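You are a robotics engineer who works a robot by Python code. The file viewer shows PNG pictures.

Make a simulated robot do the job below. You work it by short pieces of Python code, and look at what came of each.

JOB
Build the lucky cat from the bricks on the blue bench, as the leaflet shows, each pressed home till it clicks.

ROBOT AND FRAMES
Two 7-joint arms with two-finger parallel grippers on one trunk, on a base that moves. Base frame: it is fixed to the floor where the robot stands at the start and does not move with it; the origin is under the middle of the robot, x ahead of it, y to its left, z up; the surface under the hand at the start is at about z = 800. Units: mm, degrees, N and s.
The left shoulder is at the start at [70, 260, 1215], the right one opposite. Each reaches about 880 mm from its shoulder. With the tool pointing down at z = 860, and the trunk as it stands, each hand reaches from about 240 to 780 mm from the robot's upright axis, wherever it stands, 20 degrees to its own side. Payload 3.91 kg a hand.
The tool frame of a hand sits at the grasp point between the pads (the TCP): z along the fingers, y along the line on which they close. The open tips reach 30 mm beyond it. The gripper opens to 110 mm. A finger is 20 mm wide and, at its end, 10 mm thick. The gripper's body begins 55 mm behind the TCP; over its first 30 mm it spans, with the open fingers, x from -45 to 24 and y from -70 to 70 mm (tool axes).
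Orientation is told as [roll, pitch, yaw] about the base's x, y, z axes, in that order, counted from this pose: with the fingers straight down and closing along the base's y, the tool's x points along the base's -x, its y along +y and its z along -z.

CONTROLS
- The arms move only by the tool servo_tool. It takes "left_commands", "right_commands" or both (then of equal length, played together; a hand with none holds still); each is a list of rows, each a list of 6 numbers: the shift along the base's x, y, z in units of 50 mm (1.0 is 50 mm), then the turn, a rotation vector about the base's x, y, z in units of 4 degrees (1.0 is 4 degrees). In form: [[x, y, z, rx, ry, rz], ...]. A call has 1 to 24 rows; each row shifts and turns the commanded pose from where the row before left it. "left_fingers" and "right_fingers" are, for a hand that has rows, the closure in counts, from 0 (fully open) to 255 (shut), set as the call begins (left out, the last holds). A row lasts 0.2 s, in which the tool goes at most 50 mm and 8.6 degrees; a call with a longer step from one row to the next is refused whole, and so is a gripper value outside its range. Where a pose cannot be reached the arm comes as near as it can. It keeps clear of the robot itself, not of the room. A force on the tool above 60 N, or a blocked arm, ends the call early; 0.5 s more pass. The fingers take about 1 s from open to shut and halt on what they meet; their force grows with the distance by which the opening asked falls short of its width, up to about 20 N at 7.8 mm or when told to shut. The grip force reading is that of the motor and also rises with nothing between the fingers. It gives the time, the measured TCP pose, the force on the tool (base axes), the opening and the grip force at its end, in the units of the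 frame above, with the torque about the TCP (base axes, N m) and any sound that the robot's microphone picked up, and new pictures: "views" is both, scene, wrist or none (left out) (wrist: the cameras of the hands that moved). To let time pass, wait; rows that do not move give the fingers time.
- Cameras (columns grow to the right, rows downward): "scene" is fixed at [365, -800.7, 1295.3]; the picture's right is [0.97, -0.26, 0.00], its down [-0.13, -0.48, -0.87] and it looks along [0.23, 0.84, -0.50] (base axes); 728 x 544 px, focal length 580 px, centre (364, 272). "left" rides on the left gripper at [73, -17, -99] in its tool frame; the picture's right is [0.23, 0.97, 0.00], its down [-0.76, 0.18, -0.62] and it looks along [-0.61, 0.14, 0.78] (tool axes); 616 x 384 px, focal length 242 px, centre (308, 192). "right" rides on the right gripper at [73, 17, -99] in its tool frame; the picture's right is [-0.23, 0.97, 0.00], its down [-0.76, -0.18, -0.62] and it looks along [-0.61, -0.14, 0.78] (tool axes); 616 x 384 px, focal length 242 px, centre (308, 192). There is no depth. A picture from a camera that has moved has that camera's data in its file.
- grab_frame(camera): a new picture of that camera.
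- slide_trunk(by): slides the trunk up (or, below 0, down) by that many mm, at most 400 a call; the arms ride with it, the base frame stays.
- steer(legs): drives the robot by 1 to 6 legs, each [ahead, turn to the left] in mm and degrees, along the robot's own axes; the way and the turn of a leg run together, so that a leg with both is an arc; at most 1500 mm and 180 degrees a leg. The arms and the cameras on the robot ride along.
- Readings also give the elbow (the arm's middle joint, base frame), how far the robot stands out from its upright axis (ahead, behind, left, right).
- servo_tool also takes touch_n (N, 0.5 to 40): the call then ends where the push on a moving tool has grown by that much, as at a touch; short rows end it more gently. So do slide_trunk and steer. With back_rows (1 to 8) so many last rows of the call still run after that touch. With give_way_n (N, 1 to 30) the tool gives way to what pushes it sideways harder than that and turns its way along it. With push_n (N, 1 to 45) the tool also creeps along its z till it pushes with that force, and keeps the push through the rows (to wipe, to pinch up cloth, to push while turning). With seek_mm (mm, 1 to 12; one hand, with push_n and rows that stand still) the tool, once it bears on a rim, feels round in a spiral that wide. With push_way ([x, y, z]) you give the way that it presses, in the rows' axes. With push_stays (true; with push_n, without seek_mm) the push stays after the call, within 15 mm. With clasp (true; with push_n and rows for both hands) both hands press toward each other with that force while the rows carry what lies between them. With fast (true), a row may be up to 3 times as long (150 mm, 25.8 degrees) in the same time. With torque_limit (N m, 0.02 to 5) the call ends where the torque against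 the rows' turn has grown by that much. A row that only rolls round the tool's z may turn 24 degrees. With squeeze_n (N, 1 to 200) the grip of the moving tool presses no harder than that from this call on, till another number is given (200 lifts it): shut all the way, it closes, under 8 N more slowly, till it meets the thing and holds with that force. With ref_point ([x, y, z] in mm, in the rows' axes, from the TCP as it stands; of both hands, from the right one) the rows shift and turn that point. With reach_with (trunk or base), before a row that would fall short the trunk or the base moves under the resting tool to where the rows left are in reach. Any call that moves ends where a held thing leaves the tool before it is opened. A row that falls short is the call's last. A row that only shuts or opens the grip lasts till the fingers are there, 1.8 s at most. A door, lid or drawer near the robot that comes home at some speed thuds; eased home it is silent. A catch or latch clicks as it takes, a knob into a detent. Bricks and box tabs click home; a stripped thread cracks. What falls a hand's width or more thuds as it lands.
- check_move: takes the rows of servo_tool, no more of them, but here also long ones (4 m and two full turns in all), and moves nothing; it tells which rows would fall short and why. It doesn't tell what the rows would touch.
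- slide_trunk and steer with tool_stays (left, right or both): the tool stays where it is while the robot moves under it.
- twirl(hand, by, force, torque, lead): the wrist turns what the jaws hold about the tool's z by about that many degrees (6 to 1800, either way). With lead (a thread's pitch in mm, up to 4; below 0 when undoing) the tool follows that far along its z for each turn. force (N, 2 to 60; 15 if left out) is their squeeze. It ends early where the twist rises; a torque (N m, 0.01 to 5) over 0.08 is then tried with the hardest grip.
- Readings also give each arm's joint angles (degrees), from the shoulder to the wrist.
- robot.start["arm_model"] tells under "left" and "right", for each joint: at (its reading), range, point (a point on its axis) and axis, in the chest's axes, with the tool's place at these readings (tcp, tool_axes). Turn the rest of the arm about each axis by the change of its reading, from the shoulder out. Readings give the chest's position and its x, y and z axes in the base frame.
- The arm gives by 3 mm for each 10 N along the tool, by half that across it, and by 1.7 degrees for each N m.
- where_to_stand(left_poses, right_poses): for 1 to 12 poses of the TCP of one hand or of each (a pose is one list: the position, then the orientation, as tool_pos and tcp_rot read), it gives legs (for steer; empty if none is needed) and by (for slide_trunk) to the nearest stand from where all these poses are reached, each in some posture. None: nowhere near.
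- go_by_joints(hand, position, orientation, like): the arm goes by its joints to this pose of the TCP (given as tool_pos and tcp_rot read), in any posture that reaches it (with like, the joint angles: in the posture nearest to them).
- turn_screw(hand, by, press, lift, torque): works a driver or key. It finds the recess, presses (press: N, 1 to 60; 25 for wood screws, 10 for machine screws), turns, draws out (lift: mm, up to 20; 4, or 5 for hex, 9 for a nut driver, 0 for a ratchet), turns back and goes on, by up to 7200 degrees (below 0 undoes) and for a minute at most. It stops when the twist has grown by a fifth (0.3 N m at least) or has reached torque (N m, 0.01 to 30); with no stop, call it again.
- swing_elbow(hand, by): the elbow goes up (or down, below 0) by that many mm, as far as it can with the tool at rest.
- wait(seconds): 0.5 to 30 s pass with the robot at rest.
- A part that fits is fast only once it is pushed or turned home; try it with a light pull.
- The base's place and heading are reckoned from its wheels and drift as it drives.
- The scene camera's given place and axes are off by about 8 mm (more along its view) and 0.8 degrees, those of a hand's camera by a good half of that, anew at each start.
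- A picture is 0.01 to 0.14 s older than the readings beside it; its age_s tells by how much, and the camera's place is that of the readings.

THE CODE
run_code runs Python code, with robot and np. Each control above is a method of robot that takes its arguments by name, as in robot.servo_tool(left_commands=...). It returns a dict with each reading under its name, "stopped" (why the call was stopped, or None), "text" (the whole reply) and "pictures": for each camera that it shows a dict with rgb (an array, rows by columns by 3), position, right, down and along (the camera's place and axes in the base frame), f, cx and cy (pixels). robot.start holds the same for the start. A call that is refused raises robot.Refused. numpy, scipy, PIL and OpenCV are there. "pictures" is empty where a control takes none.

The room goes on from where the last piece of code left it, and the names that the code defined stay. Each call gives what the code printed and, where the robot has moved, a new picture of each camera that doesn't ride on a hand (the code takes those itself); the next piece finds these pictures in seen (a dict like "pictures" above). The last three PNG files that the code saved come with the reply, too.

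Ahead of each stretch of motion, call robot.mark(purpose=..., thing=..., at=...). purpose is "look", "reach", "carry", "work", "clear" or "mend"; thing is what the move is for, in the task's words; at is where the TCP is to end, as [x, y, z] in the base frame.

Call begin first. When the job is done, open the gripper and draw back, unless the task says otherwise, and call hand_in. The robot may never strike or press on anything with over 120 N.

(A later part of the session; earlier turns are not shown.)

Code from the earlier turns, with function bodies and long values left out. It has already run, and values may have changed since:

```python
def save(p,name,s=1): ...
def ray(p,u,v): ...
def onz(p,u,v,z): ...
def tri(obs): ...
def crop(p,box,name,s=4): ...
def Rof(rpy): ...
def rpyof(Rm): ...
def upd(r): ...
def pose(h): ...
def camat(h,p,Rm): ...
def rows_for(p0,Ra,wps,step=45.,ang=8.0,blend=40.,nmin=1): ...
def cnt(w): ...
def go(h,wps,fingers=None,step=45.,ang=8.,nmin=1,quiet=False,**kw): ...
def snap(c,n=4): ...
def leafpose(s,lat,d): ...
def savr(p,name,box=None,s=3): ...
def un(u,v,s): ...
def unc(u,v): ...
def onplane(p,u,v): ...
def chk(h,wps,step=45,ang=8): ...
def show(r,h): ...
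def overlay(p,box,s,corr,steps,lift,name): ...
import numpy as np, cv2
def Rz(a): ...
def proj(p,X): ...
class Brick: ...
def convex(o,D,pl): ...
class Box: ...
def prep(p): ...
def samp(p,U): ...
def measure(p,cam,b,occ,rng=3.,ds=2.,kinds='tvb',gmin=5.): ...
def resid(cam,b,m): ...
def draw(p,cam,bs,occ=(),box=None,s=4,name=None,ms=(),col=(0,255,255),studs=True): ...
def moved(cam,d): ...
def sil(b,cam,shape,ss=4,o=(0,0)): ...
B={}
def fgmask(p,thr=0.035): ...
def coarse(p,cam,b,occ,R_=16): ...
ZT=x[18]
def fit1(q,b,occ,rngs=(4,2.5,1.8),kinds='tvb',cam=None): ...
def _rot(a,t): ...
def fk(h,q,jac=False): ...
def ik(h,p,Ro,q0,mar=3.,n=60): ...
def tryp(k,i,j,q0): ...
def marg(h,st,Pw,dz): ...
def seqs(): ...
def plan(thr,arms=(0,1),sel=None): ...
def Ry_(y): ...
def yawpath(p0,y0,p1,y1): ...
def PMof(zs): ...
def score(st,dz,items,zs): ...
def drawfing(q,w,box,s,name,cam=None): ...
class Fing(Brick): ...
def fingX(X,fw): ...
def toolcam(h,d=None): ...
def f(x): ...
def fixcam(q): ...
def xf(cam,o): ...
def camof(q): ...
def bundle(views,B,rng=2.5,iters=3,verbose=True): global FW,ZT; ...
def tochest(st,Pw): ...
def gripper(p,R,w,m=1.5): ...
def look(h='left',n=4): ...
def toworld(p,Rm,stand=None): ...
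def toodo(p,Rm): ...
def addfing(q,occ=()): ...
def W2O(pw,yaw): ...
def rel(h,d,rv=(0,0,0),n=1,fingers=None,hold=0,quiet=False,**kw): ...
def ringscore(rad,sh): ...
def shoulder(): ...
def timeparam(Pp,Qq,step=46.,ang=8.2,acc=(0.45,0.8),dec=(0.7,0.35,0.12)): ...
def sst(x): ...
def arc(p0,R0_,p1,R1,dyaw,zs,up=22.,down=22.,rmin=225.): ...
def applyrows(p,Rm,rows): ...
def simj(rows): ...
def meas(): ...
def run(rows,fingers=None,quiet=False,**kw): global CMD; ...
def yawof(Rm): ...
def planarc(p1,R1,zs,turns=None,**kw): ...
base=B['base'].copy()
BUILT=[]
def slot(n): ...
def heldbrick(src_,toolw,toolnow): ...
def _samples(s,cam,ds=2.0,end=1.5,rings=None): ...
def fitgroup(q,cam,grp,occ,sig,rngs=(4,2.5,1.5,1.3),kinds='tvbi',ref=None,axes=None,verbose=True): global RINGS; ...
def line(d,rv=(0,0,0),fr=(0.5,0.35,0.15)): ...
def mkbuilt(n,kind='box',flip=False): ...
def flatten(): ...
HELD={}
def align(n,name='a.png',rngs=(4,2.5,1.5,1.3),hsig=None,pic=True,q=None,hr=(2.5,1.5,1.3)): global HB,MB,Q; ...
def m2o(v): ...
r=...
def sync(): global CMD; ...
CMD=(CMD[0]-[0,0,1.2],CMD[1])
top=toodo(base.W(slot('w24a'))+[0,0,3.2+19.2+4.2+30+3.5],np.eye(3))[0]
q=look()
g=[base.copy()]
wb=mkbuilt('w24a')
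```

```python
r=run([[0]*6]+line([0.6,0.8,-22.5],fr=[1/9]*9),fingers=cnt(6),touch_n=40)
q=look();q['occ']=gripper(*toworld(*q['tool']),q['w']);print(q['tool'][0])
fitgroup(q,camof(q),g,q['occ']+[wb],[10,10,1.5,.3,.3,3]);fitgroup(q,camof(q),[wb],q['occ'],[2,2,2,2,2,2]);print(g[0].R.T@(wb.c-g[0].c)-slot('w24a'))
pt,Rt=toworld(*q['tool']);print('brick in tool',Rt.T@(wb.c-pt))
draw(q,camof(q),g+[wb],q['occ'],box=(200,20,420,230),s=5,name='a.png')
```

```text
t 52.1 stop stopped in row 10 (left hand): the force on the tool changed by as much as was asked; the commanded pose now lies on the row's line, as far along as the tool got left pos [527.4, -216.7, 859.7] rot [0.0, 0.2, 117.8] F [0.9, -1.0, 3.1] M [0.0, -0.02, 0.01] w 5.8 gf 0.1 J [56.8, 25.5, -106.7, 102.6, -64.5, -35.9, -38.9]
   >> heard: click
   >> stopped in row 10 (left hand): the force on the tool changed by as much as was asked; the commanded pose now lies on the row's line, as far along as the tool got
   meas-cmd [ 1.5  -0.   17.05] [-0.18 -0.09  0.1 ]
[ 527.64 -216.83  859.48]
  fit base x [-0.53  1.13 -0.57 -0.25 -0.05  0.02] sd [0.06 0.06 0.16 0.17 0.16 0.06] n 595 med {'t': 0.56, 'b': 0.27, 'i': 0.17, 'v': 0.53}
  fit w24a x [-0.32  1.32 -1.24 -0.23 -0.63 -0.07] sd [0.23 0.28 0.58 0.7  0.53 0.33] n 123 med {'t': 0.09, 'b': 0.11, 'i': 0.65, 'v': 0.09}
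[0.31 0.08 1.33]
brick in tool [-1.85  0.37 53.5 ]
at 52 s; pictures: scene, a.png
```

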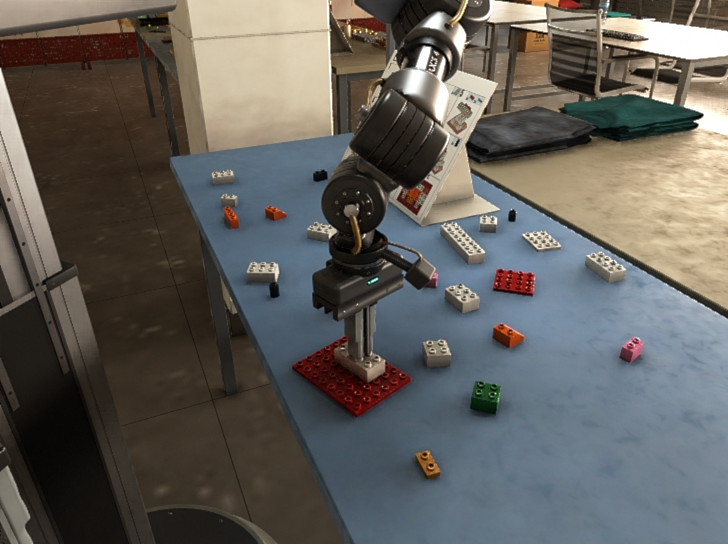

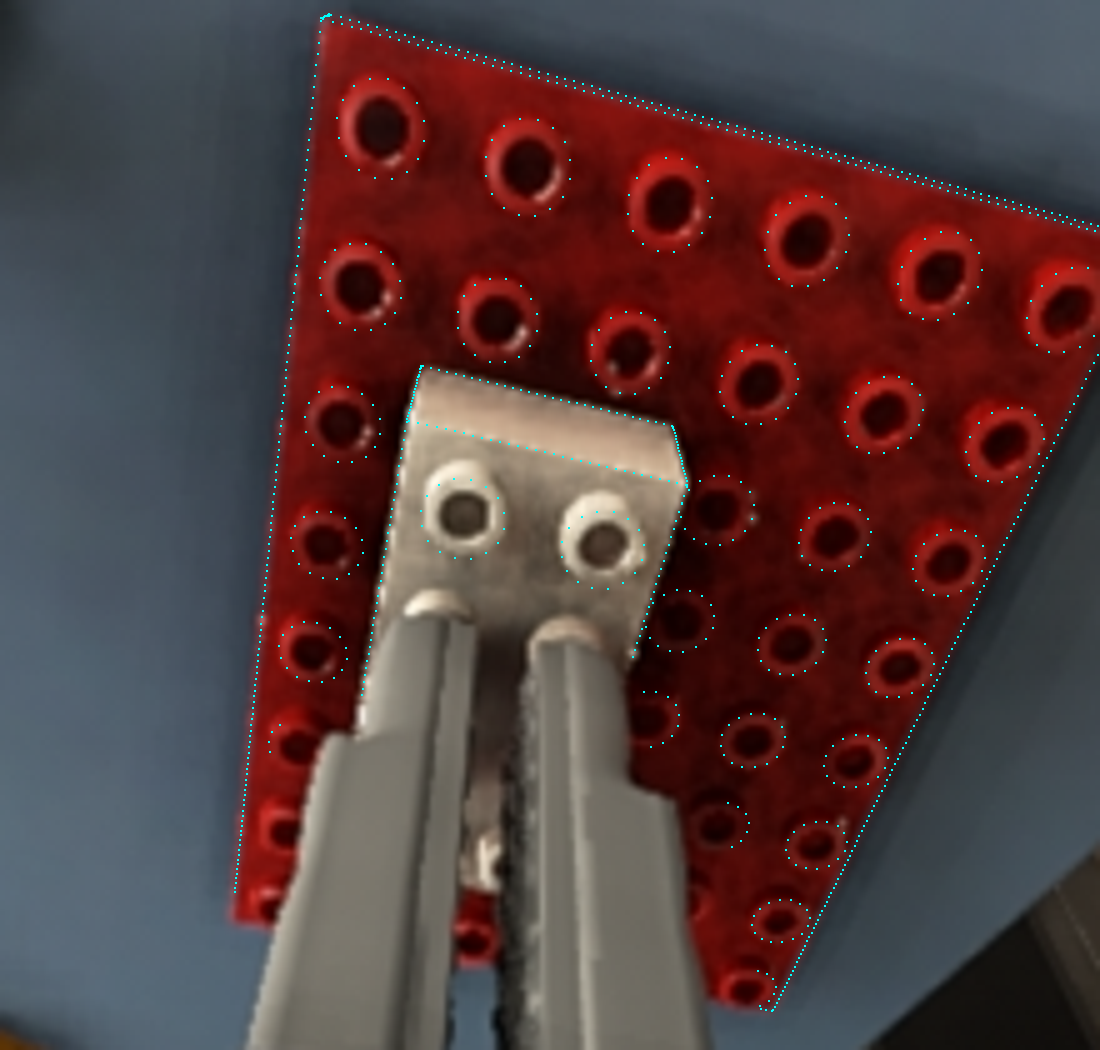

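```python
def runs(rows,**kw):
    """run with a touch stop; afterwards the command lies at the tool"""
    global CMD
    Rc=applyrows(*CMD,rows)[1];r=run(rows,**kw)
    if r['stopped']: CMD=(pose('left')[0]-[0,0,.5],Rc)
    return r
sync()
base.c=g[0].c.copy();base.R=g[0].R.copy();flatten();BUILT.append(mkbuilt('w24a'));USED={'base','w24x'}
def loose(): return [b for n,b in B.items() if n not in USED]
def ztop(): return max([b.c[2]+b.h for b in [base]+BUILT]+[ZT+19.2])+4.2
G={}
def grasppose(b,yaw,xoff,tip,yoff=0.):
    Rt=Ry_(yaw);return b.c+[0,0,30+tip]-Rt[:,0]*xoff-Rt[:,1]*yoff,Rt
def topick(n,yaw,width,xoff=0.,tip=6.5,hov=48.,label='',zs=None,turns=None,pre=None,dry=False,**kw):
    b=B[n];G.update(n=n,dy=yaw-b.yaw,xoff=xoff,tip=tip,width=width,label=label)
    p,Rt=toodo(*grasppose(b,yaw,xoff,tip))
    rows,fast,ok=planarc(p+[0,0,hov],Rt,zs or max(ztop()+30+25,p[2]+hov+8),turns,**kw)
    if dry or not ok: return
    robot.mark(purpose='reach',thing=label,at=[float(x) for x in p])
    run(rows,fingers=cnt(width),fast=fast)
    return seepick()
def seepick(rngs=(6,4,2.5,1.5,1.3),name='a.png'):
    global Q
    b=B[G['n']];Q=q=look();q['occ']=gripper(*toworld(*q['tool']),q['w']);cam=camof(q)
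    q['skip']=set(USED)|{'s_a','s_b'};c=b.copy()
    x,ms=fitgroup(q,cam,[c],q['occ']+[o for o in loose() if o is not b and np.linalg.norm(o.c-b.c)<150],[5,5,.7,.15,.15,5 if b.kind!='round' else 1e-3],rngs)
    pt,Rt=toworld(*q['tool']);G['c']=c;G['in']=Rt.T@(c.c-pt);G['eyaw']=(yawof(Rt)-c.yaw-G['dy']+180)%360-180
    print('  brick in tool',G['in'],'yaw err',round(G['eyaw'],2),'world',c.c,round(c.yaw,1))
    u=proj(cam,c.c+[0,0,8]).round().astype(int);draw(q,cam,[c],q['occ'],box=(u[0]-80,max(0,u[1]-70),u[0]+80,u[1]+80),s=5,name=name)
    return q
def pickerr():
    Rt=pose('left')[1];return Rt@(G['in']-[G['xoff'],0,30+G['tip']])
def down():
    d=pickerr();run(line(d*[1,1,.45],(0,0,-G['eyaw']),fr=(1,))+line(d*[0,0,.55],fr=(.6,.3,.1)));seepick((3,2.5,1.5,1.3),'b.png');print('  left over',G['in']-[G['xoff'],0,30+G['tip']])
def close(**kw):
    global Q
    run([[0]*6],fingers=255,**kw);Q=q=look();q['occ']=gripper(*toworld(*q['tool']),q['w']);pt,Rt=toworld(*q['tool'])
    c=G['c'].copy();k=np.round((c.yaw-yawof(Rt)+G['dy'])/90)
    if c.kind!='round': c.R=Rz(yawof(Rt)-G['dy'])
    c.c=pt+Rt@(G['in']*[1,0,1])
    fitgroup(q,camof(q),[c],q['occ'],[1.5,.5,.5,.3,.7,.4],(2.5,1.5,1.3),axes=Rt,ref=pt+Rt@[0,0,25])
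    h=c.copy();h.c=Rt.T@(c.c-pt);h.R=Rt.T@c.R;HELD['b']=h;USED.add(G['n']);print('  held',h.c)
def toplace(n,yaw,H=13.,away=(0,0),zs=None,turns=None,dry=False,**kw):
    Rt=Ry_(yaw);h=HELD['b'];seat=base.W(slot(n))-Rt@h.c
    p,Ro=toodo(seat+base.R@[away[0],away[1],H],Rt);G.update(slot=n,yaw=yaw)
    rows,fast,ok=planarc(p,Ro,zs or max(ztop()+h.c[2]+22,p[2]+10),turns,**kw)
    if dry or not ok: return
    robot.mark(purpose='carry',thing=G['label'],at=[float(x) for x in toodo(seat,Rt)[0]])
    run(rows,fast=fast)
    G['e']=align(n,rngs=(6,4,2.5,1.5,1.3))
def lower(H=6.2,away=(0,0),name='b.png'):
    e_,er=G['e'];d=np.array([away[0]-e_[0],away[1]-e_[1],H-e_[2]])
    if d[2]<-14: rows=line(m2o(d*[1,1,.25]),(0,0,-er[2]),fr=(1,))+line(d*[0,0,.75],fr=(.55,.3,.15))
    else: rows=line(m2o(d),(0,0,-er[2]))
    run(rows);G['e']=align(G['slot'],name=name,rngs=(3,2.5,1.5,1.3))
def seat(F=19,name='c.png',dz=None):
    e_,er=G['e'];robot.mark(purpose='work',thing=G['label'],at=[float(x) for x in CMD[0]-[0,0,e_[2]]])
    d1=max(0.3,e_[2]-5.0);n=int(np.ceil((e_[2]-d1+F*.33+2.5)/1.5))
    r=runs(line(m2o([-e_[0],-e_[1],-d1]),(0,0,-er[2]),fr=(1,))+line([0,0,-1.5*n],fr=[1/n]*n),touch_n=F)
    G['e']=align(G['slot'],name=name,rngs=(3,2.5,1.5,1.3),hsig=[1.5,.5,2,.4,2,.4],hr=(3,2.5,1.5,1.3));return r
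topick('am22',B['am22'].yaw+90,50,label='amber 2x2 brick')
```

```text
plan: rows 7 fast False dyaw -25 ikerr 0.4 end J [  55.   47. -112.  121.  -56.  -44.  -72.] | every row is in reach
 t 54.0 stop None left pos [540.9, -72.0, 881.5] rot [0.4, 0.1, 93.2] F [-0.5, -0.1, -0.1] M [0.0, 0.04, 0.0] w 49.4 gf 0.0 J [54.1, 47.6, -111.1, 120.3, -55.9, -43.5, -73.4]
   meas-cmd [ 0.69  1.16 -1.65] [-0.12  0.39 -0.03]
  fit am22 x [-0.33  1.55  0.19  0.01 -0.01  1.12] sd [0.09 0.25 0.47 0.15 0.15 0.35] n 177 med {'t': 0.14, 'b': 0.32, 'i': 0.24, 'v': 0.13}
  brick in tool [-0.69  0.44 82.68] yaw err -1.22 world [540.83 -69.85 798.84] 4.5
at 54 s; pictures: scene, a.png
```

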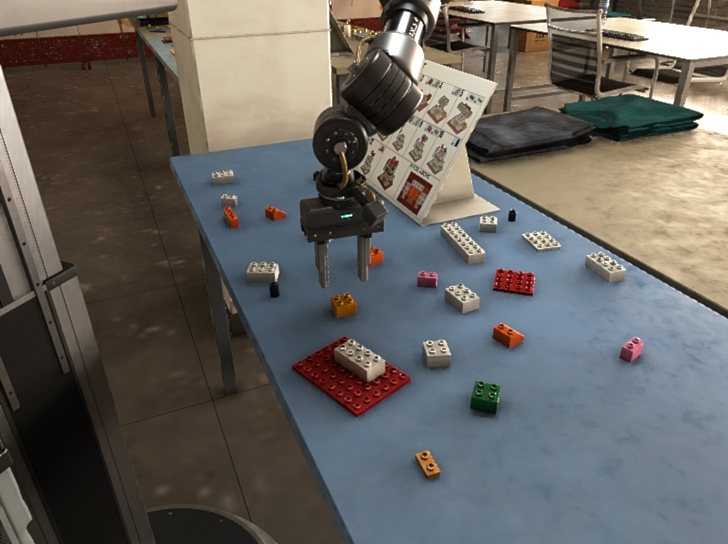

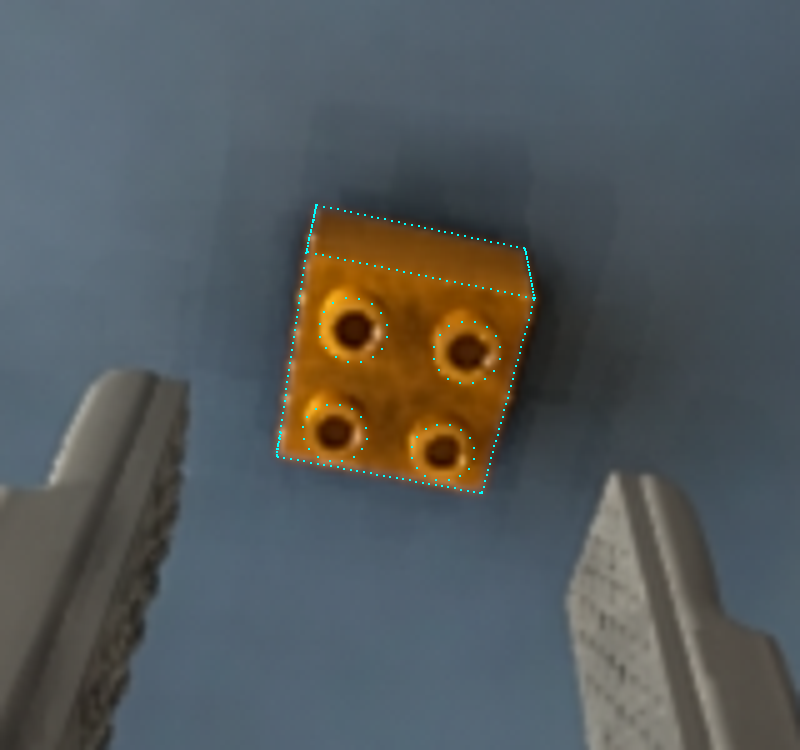

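```python
down()
le=G['in']-[G['xoff'],0,30+G['tip']]
if abs(le[0])<2.5 and abs(le[1])<4 and abs(le[2])<2:
    close()
    toplace('am22',base.yaw+90,H=30,away=(0,-2.5))
```

```text
t 55.3 stop None left pos [538.4, -73.5, 834.5] rot [0.4, 0.1, 94.2] F [0.0, -0.6, -0.5] M [0.01, 0.02, 0.01] w 49.4 gf 0.1 J [49.4, 45.6, -112.3, 111.5, -46.1, -43.0, -82.0]
   meas-cmd [-1.02 -0.91 -2.48] [-0.13  0.39 -0.25]
  fit am22 x [-0.09  0.76 -0.33 -0.02 -0.01  0.8 ] sd [0.08 0.22 0.32 0.14 0.14 0.29] n 169 med {'t': 0.29, 'b': 0.2, 'i': 0.16, 'v': 0.13}
  brick in tool [-1.48 -1.13 35.65] yaw err 0.07 world [541.12 -70.62 798.33] 4.2
  left over [-1.48 -1.13 -0.85]
 t 56.1 stop None left pos [538.5, -73.6, 834.4] rot [0.4, 0.1, 94.2] F [0.1, 0.3, 0.5] M [0.02, -0.01, 0.0] w 31.0 gf 20.5 J [49.4, 45.6, -112.3, 111.4, -46.1, -42.9, -82.1]
   meas-cmd [-0.92 -1.01 -2.58] [-0.13  0.39 -0.25]
  fit am22 x [-0.23 -0.16  0.14  0.04  0.3  -0.03] sd [0.23 0.09 0.33 0.27 0.42 0.29] n 130 med {'t': 0.3, 'b': 0.18, 'i': 0.26, 'v': 0.12}
  held [-1.65 -0.17 35.8 ]
plan: rows 12 fast False dyaw -67 ikerr 0.4 end J [  62.   19. -115.  105.  -63.  -34. -118.] | every row is in reach
 t 58.9 stop None left pos [493.0, -229.6, 870.7] rot [0.3, 0.0, 27.8] F [0.8, 0.7, 0.2] M [0.02, 0.02, 0.0] w 31.0 gf 20.5 J [61.8, 18.5, -114.9, 105.3, -63.4, -34.2, -117.6]
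   meas-cmd [-1.38  2.51 -0.15] [ 0.27  0.14 -0.14]
  fit base x [ 0.41 -0.09 -0.57  0.06  0.09 -0.02] sd [0.05 0.07 0.13 0.12 0.11 0.07] n 539 med {'t': 0.24, 'b': 0.31, 'i': 0.18, 'v': 0.33}
  fit am22 x [-0.16  0.05  0.22  0.02 -0.07  0.07] sd [0.26 0.1  0.37 0.27 0.43 0.28] n 128 med {'t': 0.17, 'b': 0.16, 'i': 0.19, 'v': 0.16}
  ERR [-2.27 -2.07 29.54] rot [-0.08 -0.34 -0.17] in tool [-1.83 -0.12 36.02] | model [ 513.76 -221.49  798.1 ] -61.95
at 59 s; pictures: scene, b.png, a.png
```

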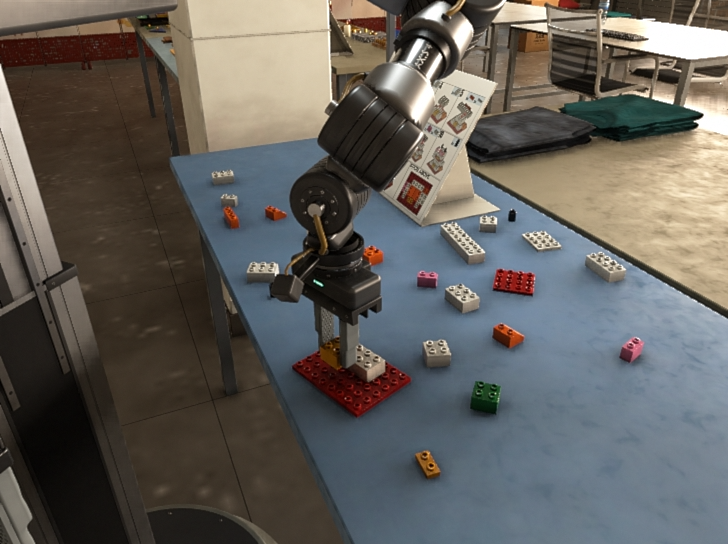

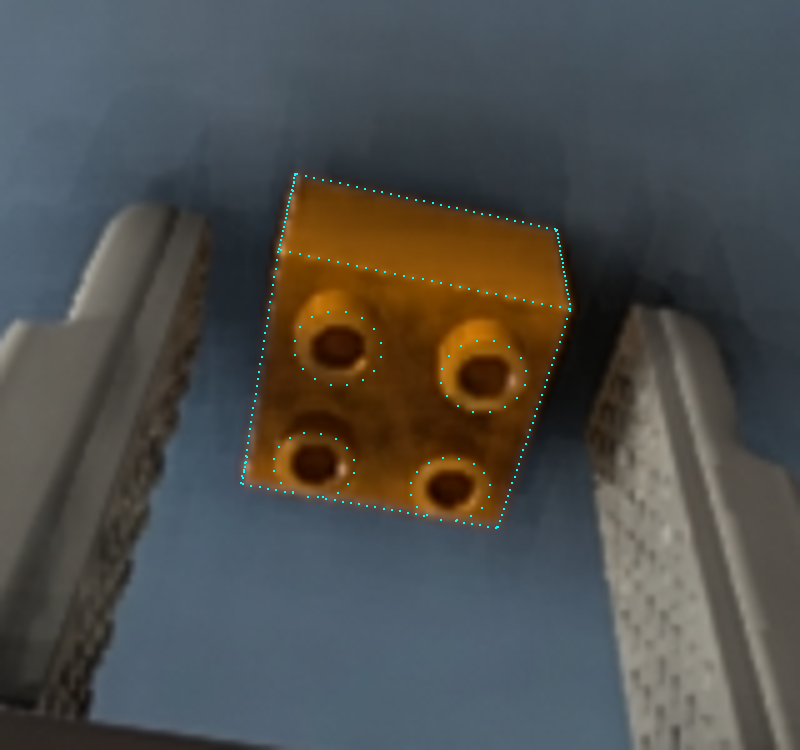

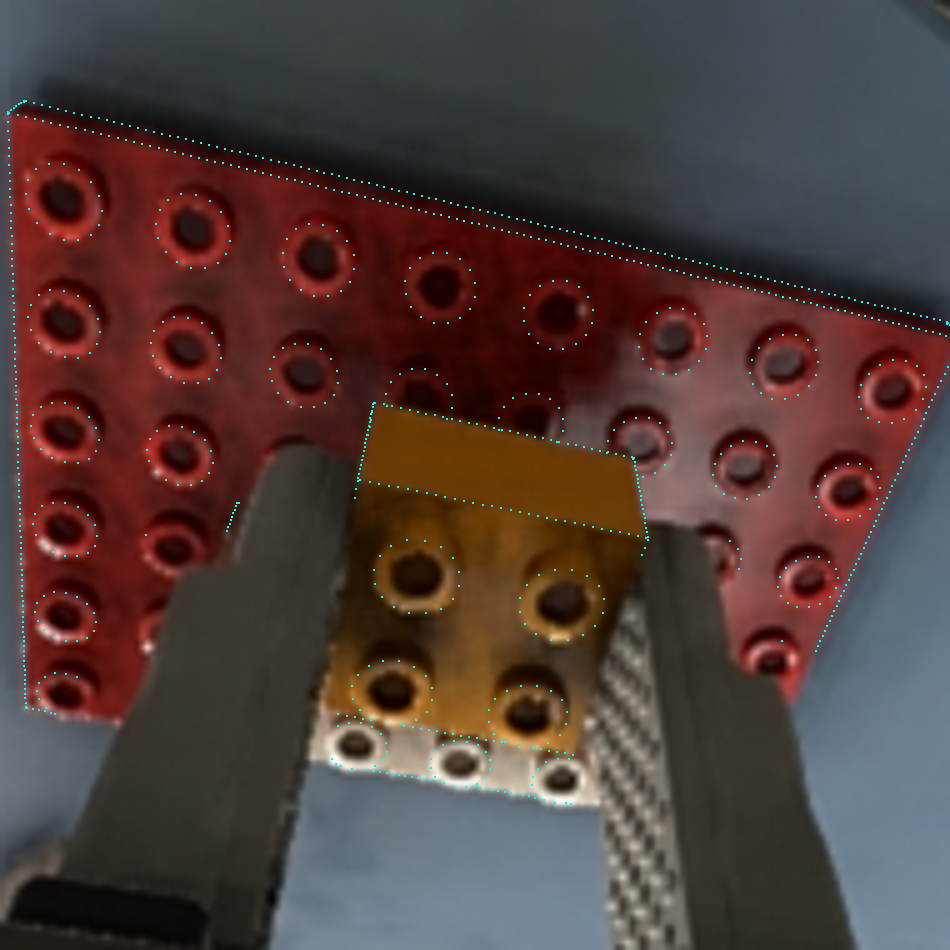

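```python
def lower(H=6.2,away=(0,0),name='b.png',k=0.5):
    e_,er=G['e'];d=m2o([away[0]-e_[0],away[1]-e_[1],H-e_[2]])
    lag=(Q['tool'][0]-CMD[0])*[1,1,0];d=d+k*np.clip(lag,-3,3)
    if d[2]<-14: rows=line(d*[1,1,.15],(0,0,-er[2]),fr=(1,))+line(d*[0,0,.85],fr=(.55,.3,.15));runs(rows,touch_n=6)
    else: run(line(d,(0,0,-er[2])))
    G['e']=align(G['slot'],name=name,rngs=(3,2.5,1.5,1.3))
lower(away=(0,-1.7))
```

```text
t 60.3 stop None left pos [494.1, -231.9, 846.4] rot [0.4, 0.0, 27.8] F [-1.3, 0.1, 0.3] M [0.01, -0.01, 0.0] w 31.0 gf 20.2 J [59.5, 18.1, -115.6, 100.4, -59.7, -34.3, -122.6]
   meas-cmd [-1.36  1.31 -1.12] [ 0.35  0.19 -0.31]
  fit base x [-0.24  0.19 -0.93  0.1   0.05 -0.03] sd [0.05 0.07 0.11 0.12 0.11 0.06] n 529 med {'t': 0.27, 'b': 0.19, 'i': 0.21, 'v': 0.17}
  fit am22 x [ 0.08  0.01 -0.18 -0.01 -0.06 -0.01] sd [0.24 0.09 0.35 0.26 0.43 0.28] n 128 med {'t': 0.18, 'b': 0.07, 'i': 0.15, 'v': 0.11}
  ERR [ 0.41 -2.41  5.95] rot [-0.12 -0.29 -0.15] in tool [-1.76 -0.1  35.84] | model [ 513.82 -221.19  797.75] -61.98
at 60 s; pictures: scene, b.png
```

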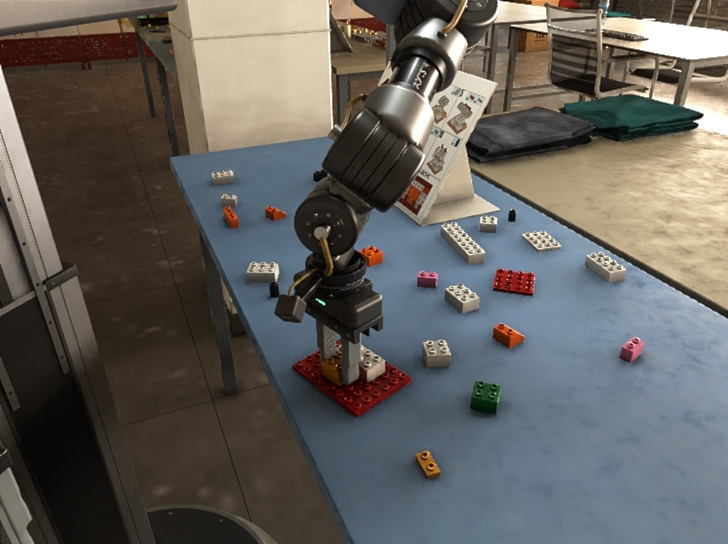

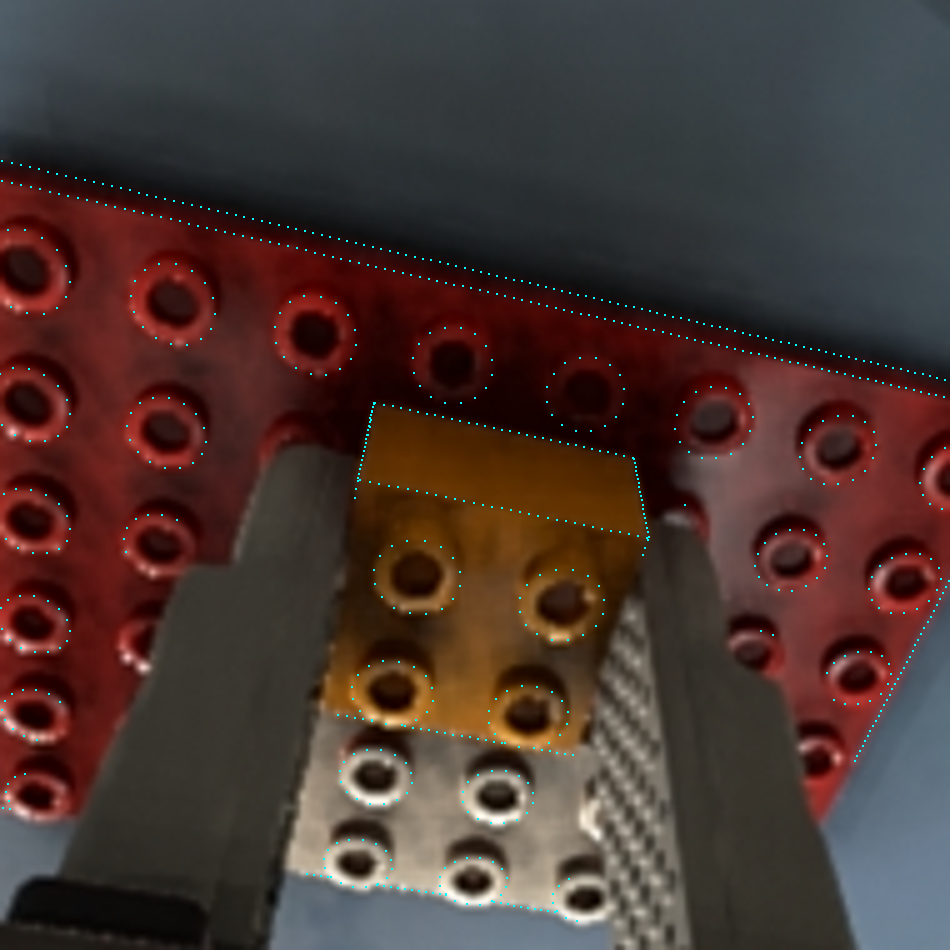

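```python
lower(H=5.2,away=(0,0.1),k=0)
e_,er=G['e']
if np.hypot(e_[0],e_[1])<1.2: seat(19)
```

```text
t 61.1 stop None left pos [496.4, -231.5, 845.9] rot [0.3, 0.0, 27.8] F [0.7, 0.2, -0.4] M [0.02, -0.03, 0.02] w 31.0 gf 19.9 J [59.5, 18.4, -115.6, 100.4, -59.4, -34.3, -122.9]
   meas-cmd [-1.08  0.18 -0.87] [ 0.26  0.14 -0.46]
  fit base x [ 0.45  0.01 -1.04  0.1  -0.01 -0.01] sd [0.05 0.07 0.11 0.12 0.11 0.06] n 538 med {'t': 0.32, 'b': 0.16, 'i': 0.19, 'v': 0.16}
  fit am22 x [ 0.03 -0.01 -0.11 -0.02 -0.09  0.03] sd [0.25 0.09 0.36 0.26 0.43 0.29] n 128 med {'t': 0.17, 'b': 0.1, 'i': 0.16, 'v': 0.1}
  ERR [-0.31 -0.23  5.22] rot [ 0.01 -0.31 -0.18] in tool [-1.75 -0.11 35.73] | model [ 514.05 -221.57  797.64] -61.98
 t 63.6 stop stopped in row 10 (left hand): the force on the tool changed by as much as was asked; the commanded pose now lies on the row's line, as far along as the tool got left pos [495.2, -233.4, 840.5] rot [0.2, 0.0, 28.5] F [0.0, 0.1, -0.1] M [-0.09, -0.02, 0.02] w 31.0 gf 19.9 J [58.9, 18.4, -115.6, 99.5, -58.6, -34.5, -123.5]
   >> heard: click
   >> stopped in row 10 (left hand): the force on the tool changed by as much as was asked; the commanded pose now lies on the row's line, as far along as the tool got
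   meas-cmd [-2.63 -1.55  9.03] [0.18 0.1  0.06]
  fit base x [ 0.76 -0.93 -0.49  0.13 -0.05  0.22] sd [0.05 0.07 0.1  0.11 0.1  0.06] n 556 med {'t': 0.36, 'b': 0.24, 'i': 0.19, 'v': 0.25}
  fit am22 x [-0.02 -0.05 -0.19 -0.05 -0.35  0.07] sd [0.31 0.1  0.46 0.33 0.55 0.3 ] n 126 med {'t': 0.37, 'b': 0.1, 'i': 0.16, 'v': 0.12}
  ERR [0.17 0.12 0.25] rot [ 0.41 -0.36  0.11] in tool [-1.84 -0.15 35.52] | model [ 513.57 -222.63  798.2 ] -61.76
at 64 s; pictures: scene, b.png, c.png
```

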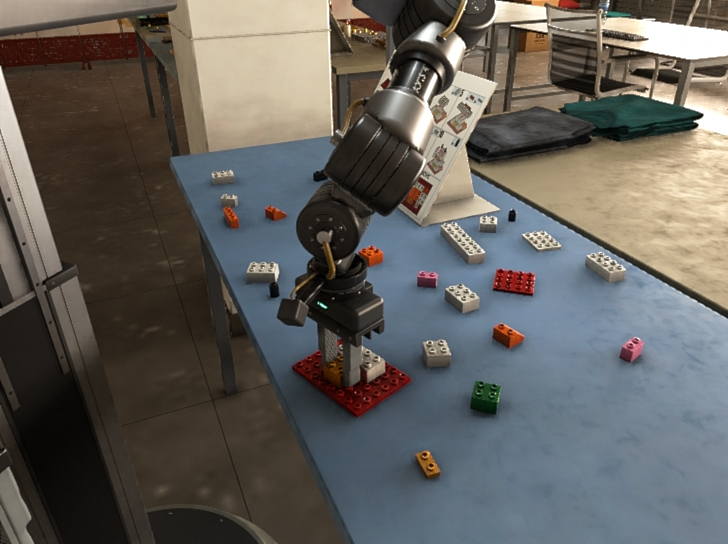

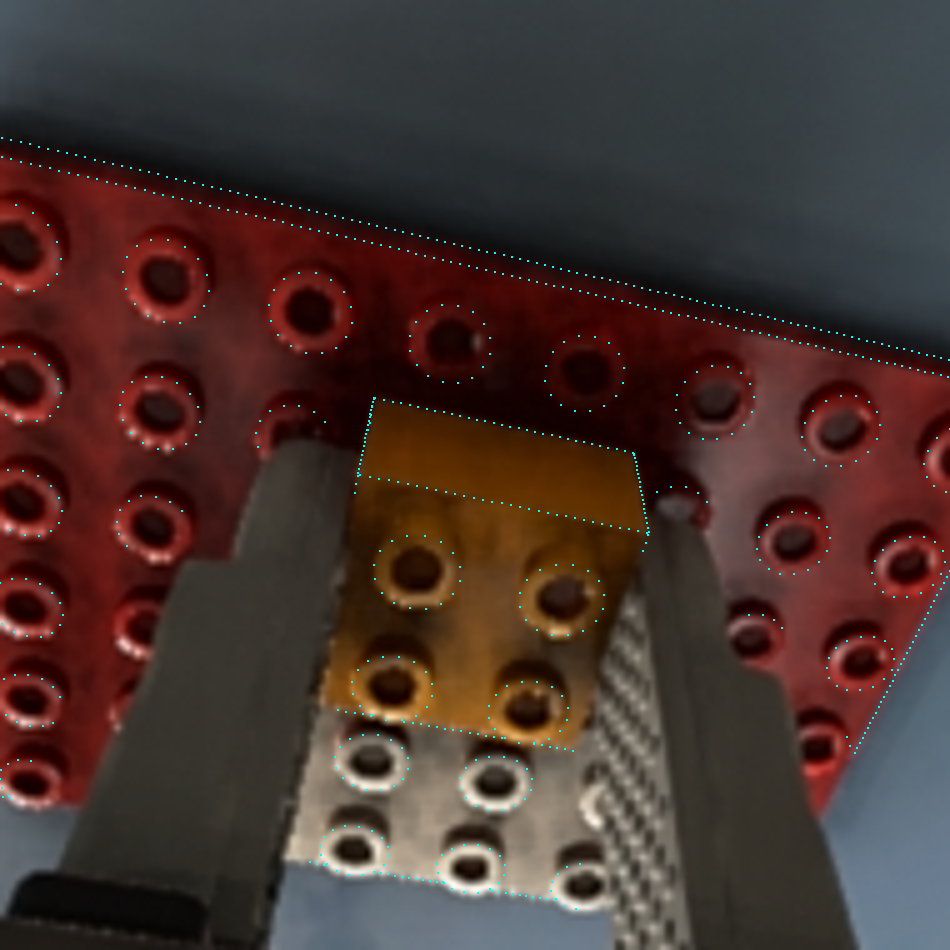

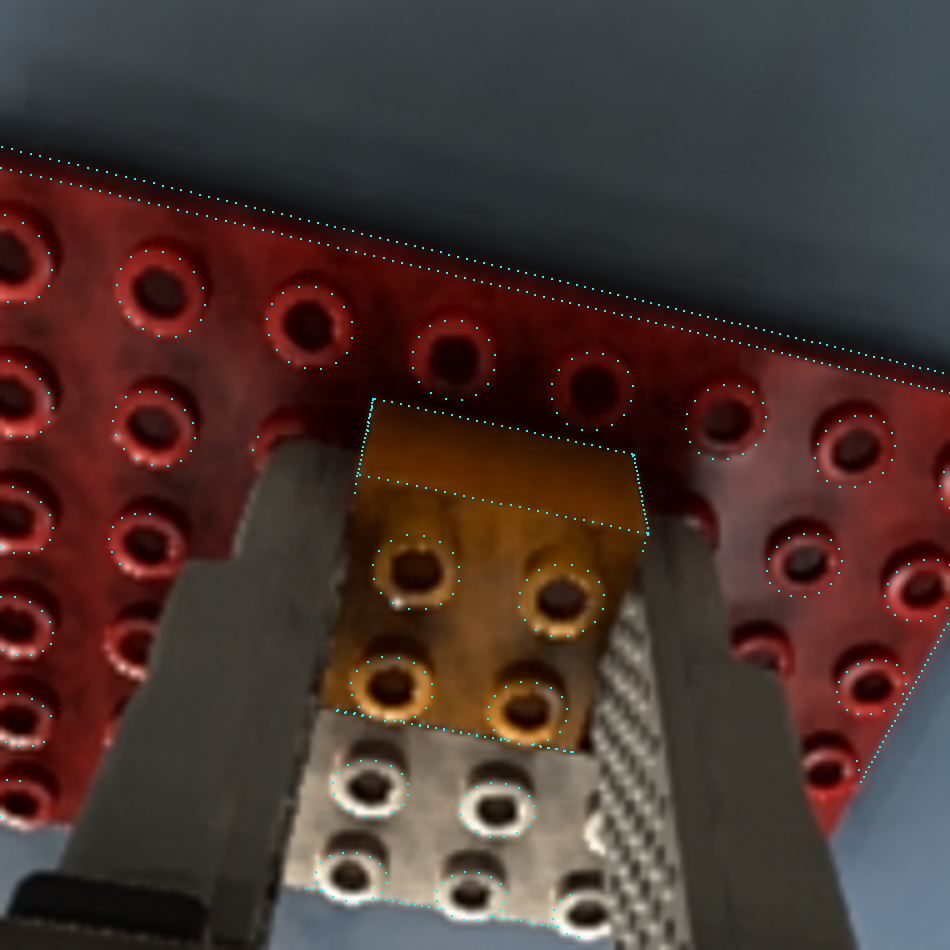

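```python
def runs(rows,**kw):
    global CMD
    r=run(rows,**kw)
    if r['stopped']: CMD=(np.array([CMD[0][0],CMD[0][1],pose('left')[0][2]]),CMD[1])
    return r
CMD=(np.array([497.0,-231.5,840.5]),CMD[1])
def done(kind='box',flip=False): BUILT.append(mkbuilt(G['slot'],kind,flip))
def topick(n,yaw,width,xoff=0.,tip=6.5,hov=48.,label='',zs=None,turns=None,release=False,dry=False,**kw):
    b=B[n]
    p,Rt=toodo(*grasppose(b,yaw,xoff,tip))
    rows,fast,ok=planarc(p+[0,0,hov],Rt,zs or max(ztop()+30+25,p[2]+hov+8),turns,**kw)
    if dry or not ok: return rows
    G.update(n=n,dy=yaw-b.yaw,xoff=xoff,tip=tip,width=width,label=label)
    if release:
        robot.mark(purpose='clear',thing=G.get('last',label),at=[float(x) for x in CMD[0]])
        run([[0]*6],fingers=cnt(width if release is True else release),quiet=True)
    robot.mark(purpose='reach',thing=label,at=[float(x) for x in p]);G['last']=label
    run(rows,fingers=cnt(width),fast=fast)
    seepick()
done();G['last']='amber 2x2 brick'
topick('w22x',B['w22x'].yaw-90,48,xoff=11.5,label='white 2x2 brick',release=True,up=26)
down()
```

```text
plan: rows 10 fast False dyaw 52 ikerr 0.5 end J [  64.   34. -105.   95.  -61.  -24.  -91.] | every row is in reach
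 t 66.9 stop None left pos [632.7, -214.7, 883.8] rot [0.4, 0.0, 80.0] F [0.1, 0.1, 1.2] M [-0.01, 0.01, -0.01] w 48.0 gf 0.1 J [63.3, 33.5, -104.7, 95.2, -61.7, -24.1, -91.6]
   meas-cmd [-1.38 -1.07  0.65] [ 0.07  0.39 -0.42]
  fit w22x x [ 0.69 -0.61 -0.03 -0.    0.01  0.58] sd [0.09 0.19 0.43 0.14 0.15 0.31] n 176 med {'t': 0.12, 'b': 0.21, 'i': 0.15, 'v': 0.13}
  brick in tool [ 9.12  0.15 85.21] yaw err -1.03 world [ 632.97 -222.25  798.62] 171.1
 t 68.1 stop None left pos [634.1, -210.5, 835.8] rot [0.0, 0.0, 81.2] F [0.3, -0.9, -0.6] M [-0.04, 0.04, -0.01] w 48.0 gf 0.1 J [58.5, 31.5, -105.9, 87.1, -55.2, -24.8, -97.1]
   meas-cmd [0.09 0.7  1.35] [ 0.    0.   -0.26]
  fit w22x x [-0.32 -1.5  -0.23 -0.02  0.01  0.63] sd [0.07 0.17 0.28 0.14 0.14 0.24] n 174 med {'t': 0.17, 'b': 0.3, 'i': 0.15, 'v': 0.14}
  brick in tool [12.33  0.43 36.85] yaw err 0.18 world [ 634.11 -221.54  798.43] 171.2
  left over [0.83 0.43 0.35]
at 68 s; pictures: scene, a.png, b.png
```

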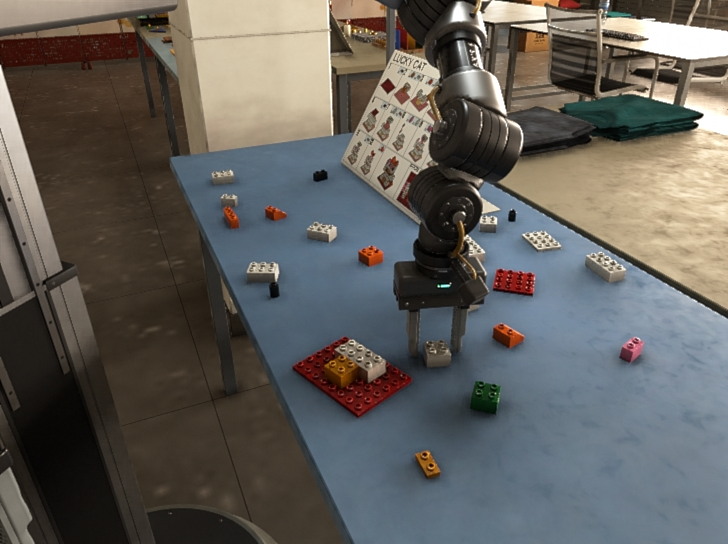

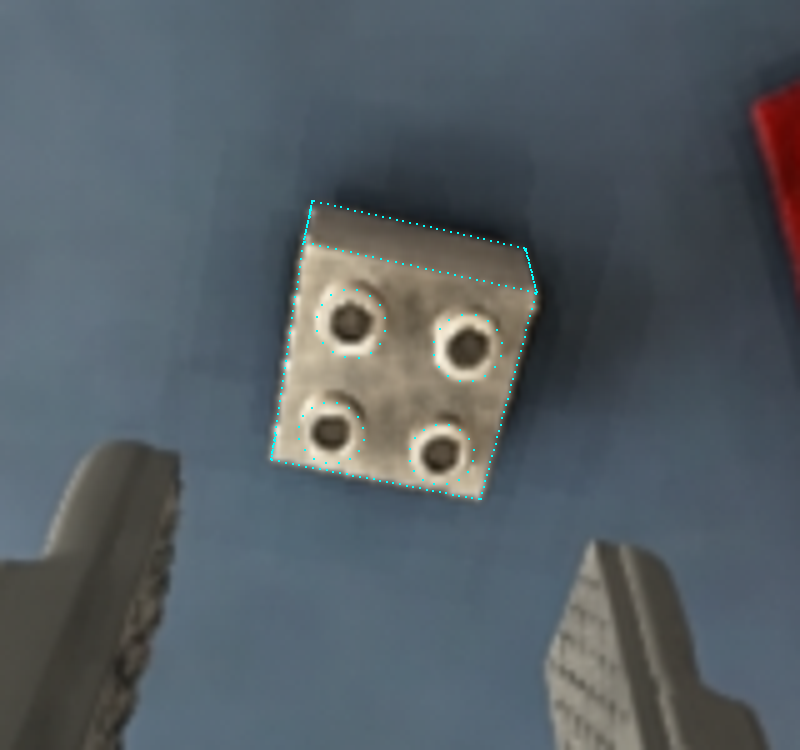

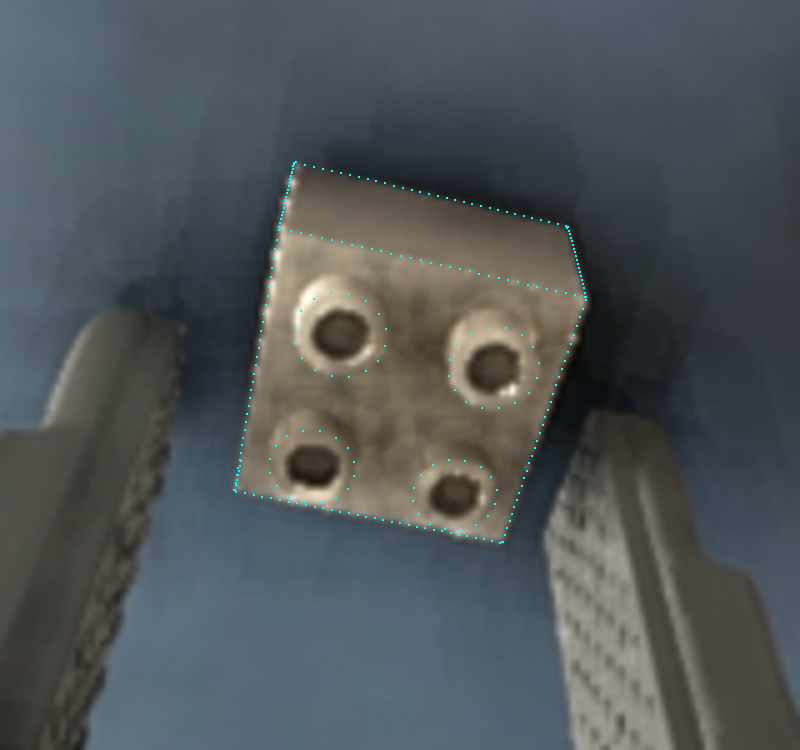

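```python
close()
toplace('w22a',base.yaw+180,H=30,away=(-2.5,-2.5))
e_,er=G['e']
if np.abs(er).max()<2 and np.abs(e_[:2]).max()<7: lower(away=(-1.5,-1.5),H=6.5)
```

```text
t 69.1 stop None left pos [634.2, -210.5, 835.7] rot [0.0, 0.0, 81.3] F [0.7, 0.4, 1.0] M [0.0, -0.01, -0.03] w 30.8 gf 20.1 J [58.4, 31.4, -105.9, 87.0, -55.2, -24.8, -97.1]
   meas-cmd [0.19 0.7  1.25] [ 0.    0.   -0.16]
  fit w22x x [ 0.07 -0.03 -0.01 -0.05 -0.16  0.11] sd [0.17 0.11 0.29 0.26 0.37 0.25] n 149 med {'t': 0.2, 'b': 0.21, 'i': 0.16, 'v': 0.05}
  held [12.37  0.   36.87]
plan: rows 8 fast False dyaw 37 ikerr 0.3 end J [  52.   24. -104.  111.  -74.  -43.  -26.] | every row is in reach
 t 71.2 stop None left pos [475.7, -190.0, 872.5] rot [0.1, 0.2, 117.9] F [-0.2, 0.5, -0.3] M [0.01, 0.0, 0.0] w 30.8 gf 19.7 J [57.2, 22.5, -112.9, 112.2, -67.0, -41.4, -24.8]
   meas-cmd [1.91 1.72 0.58] [-0.22 -0.01 -0.21]
  fit base x [ 0.21  0.09 -0.06 -0.14 -0.15 -0.03] sd [0.05 0.04 0.13 0.09 0.1  0.06] n 656 med {'t': 0.25, 'i': 0.2, 'b': 0.2, 'v': 0.51}
  fit w22x x [ 0.01  0.01  0.34 -0.03  0.92  0.06] sd [0.17 0.12 0.32 0.26 0.4  0.26] n 151 med {'t': 0.26, 'b': 0.13, 'i': 0.24, 'v': 0.08}
  ERR [-2.82 -0.18 29.56] rot [-0.11 -0.83 -0.49] in tool [12.56  0.03 37.01] | model [ 513.73 -222.8   798.64] -61.79
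 t 72.6 stop None left pos [474.6, -193.0, 849.8] rot [0.0, 0.2, 118.4] F [0.1, 0.4, -0.5] M [0.0, 0.04, 0.0] w 30.8 gf 19.9 J [54.8, 22.2, -113.0, 107.4, -63.0, -41.8, -30.0]
   meas-cmd [ 0.31 -0.37  0.93] [-0.18 -0.1  -0.19]
  fit base x [ 0.11 -0.15  0.75 -0.11 -0.14  0.04] sd [0.05 0.04 0.11 0.08 0.09 0.05] n 635 med {'t': 0.29, 'i': 0.16, 'b': 0.25, 'v': 0.34}
  fit w22x x [ 0.38 -0.11 -0.27 -0.04  0.03  0.08] sd [0.22 0.12 0.33 0.28 0.49 0.27] n 123 med {'t': 0.18, 'i': 0.18, 'v': 0.08}
  ERR [ 0.02 -2.13  6.65] rot [-0.05 -0.87 -0.19] in tool [12.94 -0.05 36.74] | model [ 513.67 -222.97  799.45] -61.75
at 73 s; pictures: scene, a.png, b.png
```

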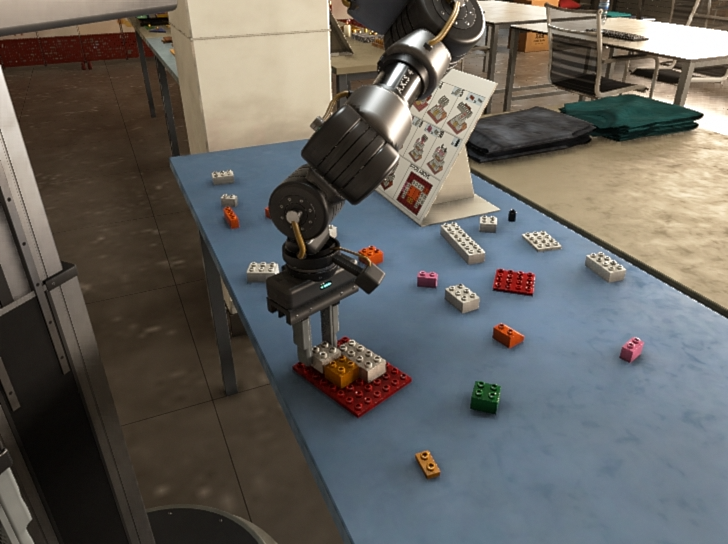

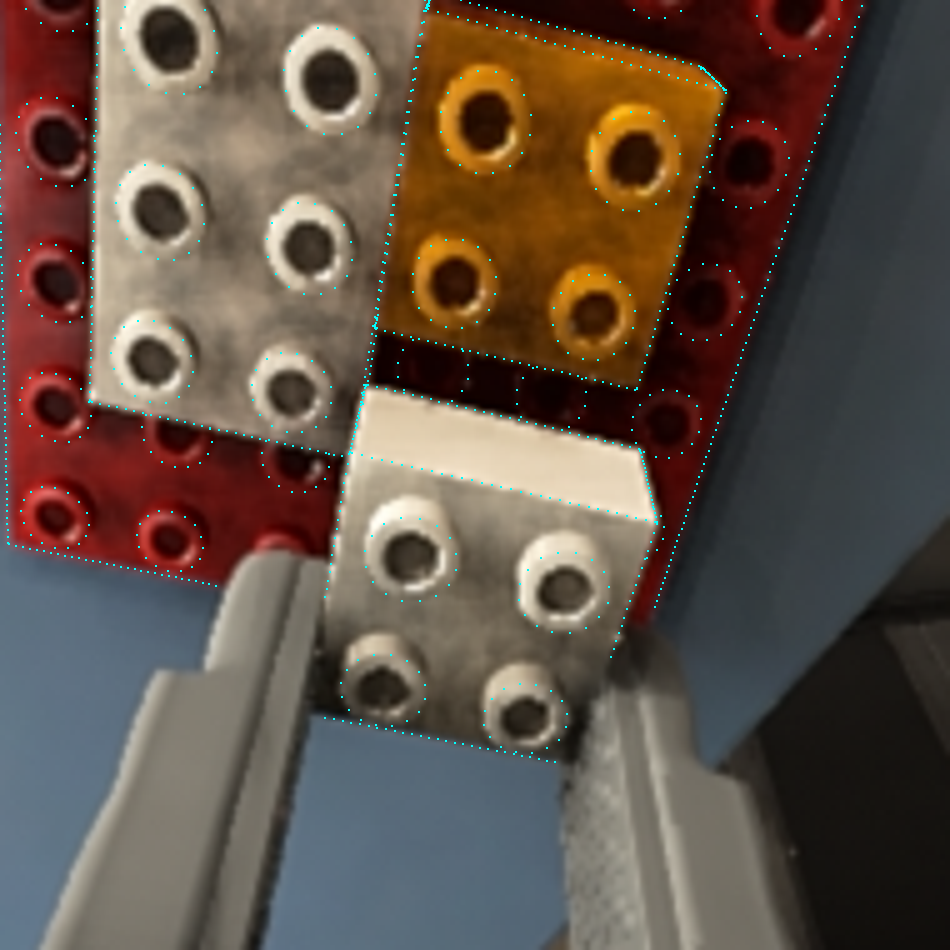

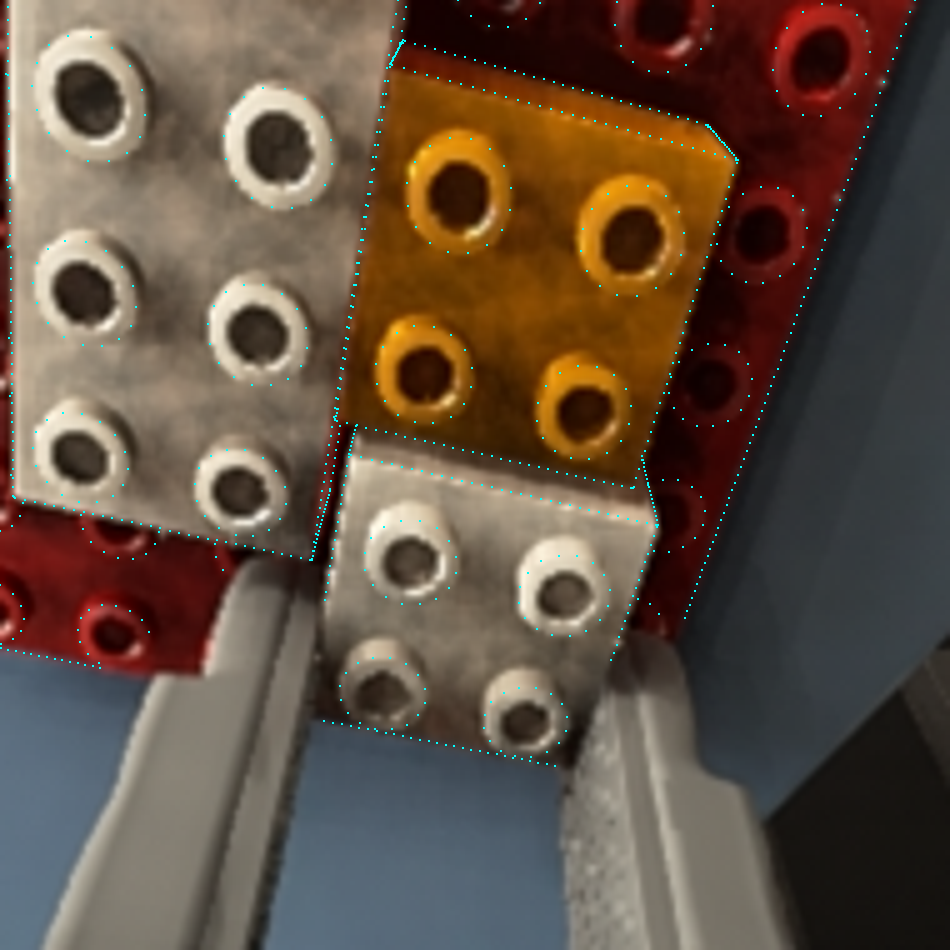

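```python
lower(H=5.3,away=(-0.1,0.0),k=0)
e_,er=G['e']
if np.hypot(e_[0],e_[1])<1.2: seat(6)
```

```text
t 73.4 stop None left pos [473.2, -191.3, 846.6] rot [0.1, 0.2, 118.4] F [-0.5, 0.0, -0.3] M [0.0, 0.01, -0.02] w 30.8 gf 20.2 J [54.6, 22.4, -113.1, 107.4, -62.7, -42.0, -30.3]
   meas-cmd [-2.91  0.22 -0.92] [-0.22 -0.01 -0.38]
  fit base x [-0.66 -0.34  0.05 -0.05 -0.09 -0.04] sd [0.05 0.04 0.1  0.08 0.09 0.05] n 622 med {'t': 0.3, 'i': 0.15, 'b': 0.21, 'v': 0.27}
  fit w22x x [ 0.01  0.01 -0.04 -0.03  0.04  0.05] sd [0.23 0.12 0.34 0.28 0.5  0.27] n 123 med {'t': 0.14, 'i': 0.19, 'v': 0.2}
  ERR [-1.81 -1.75  5.41] rot [-0.07 -0.92 -0.21] in tool [12.96 -0.03 36.69] | model [ 513.03 -222.58  798.73] -61.79
at 73 s; pictures: scene, b.png
```

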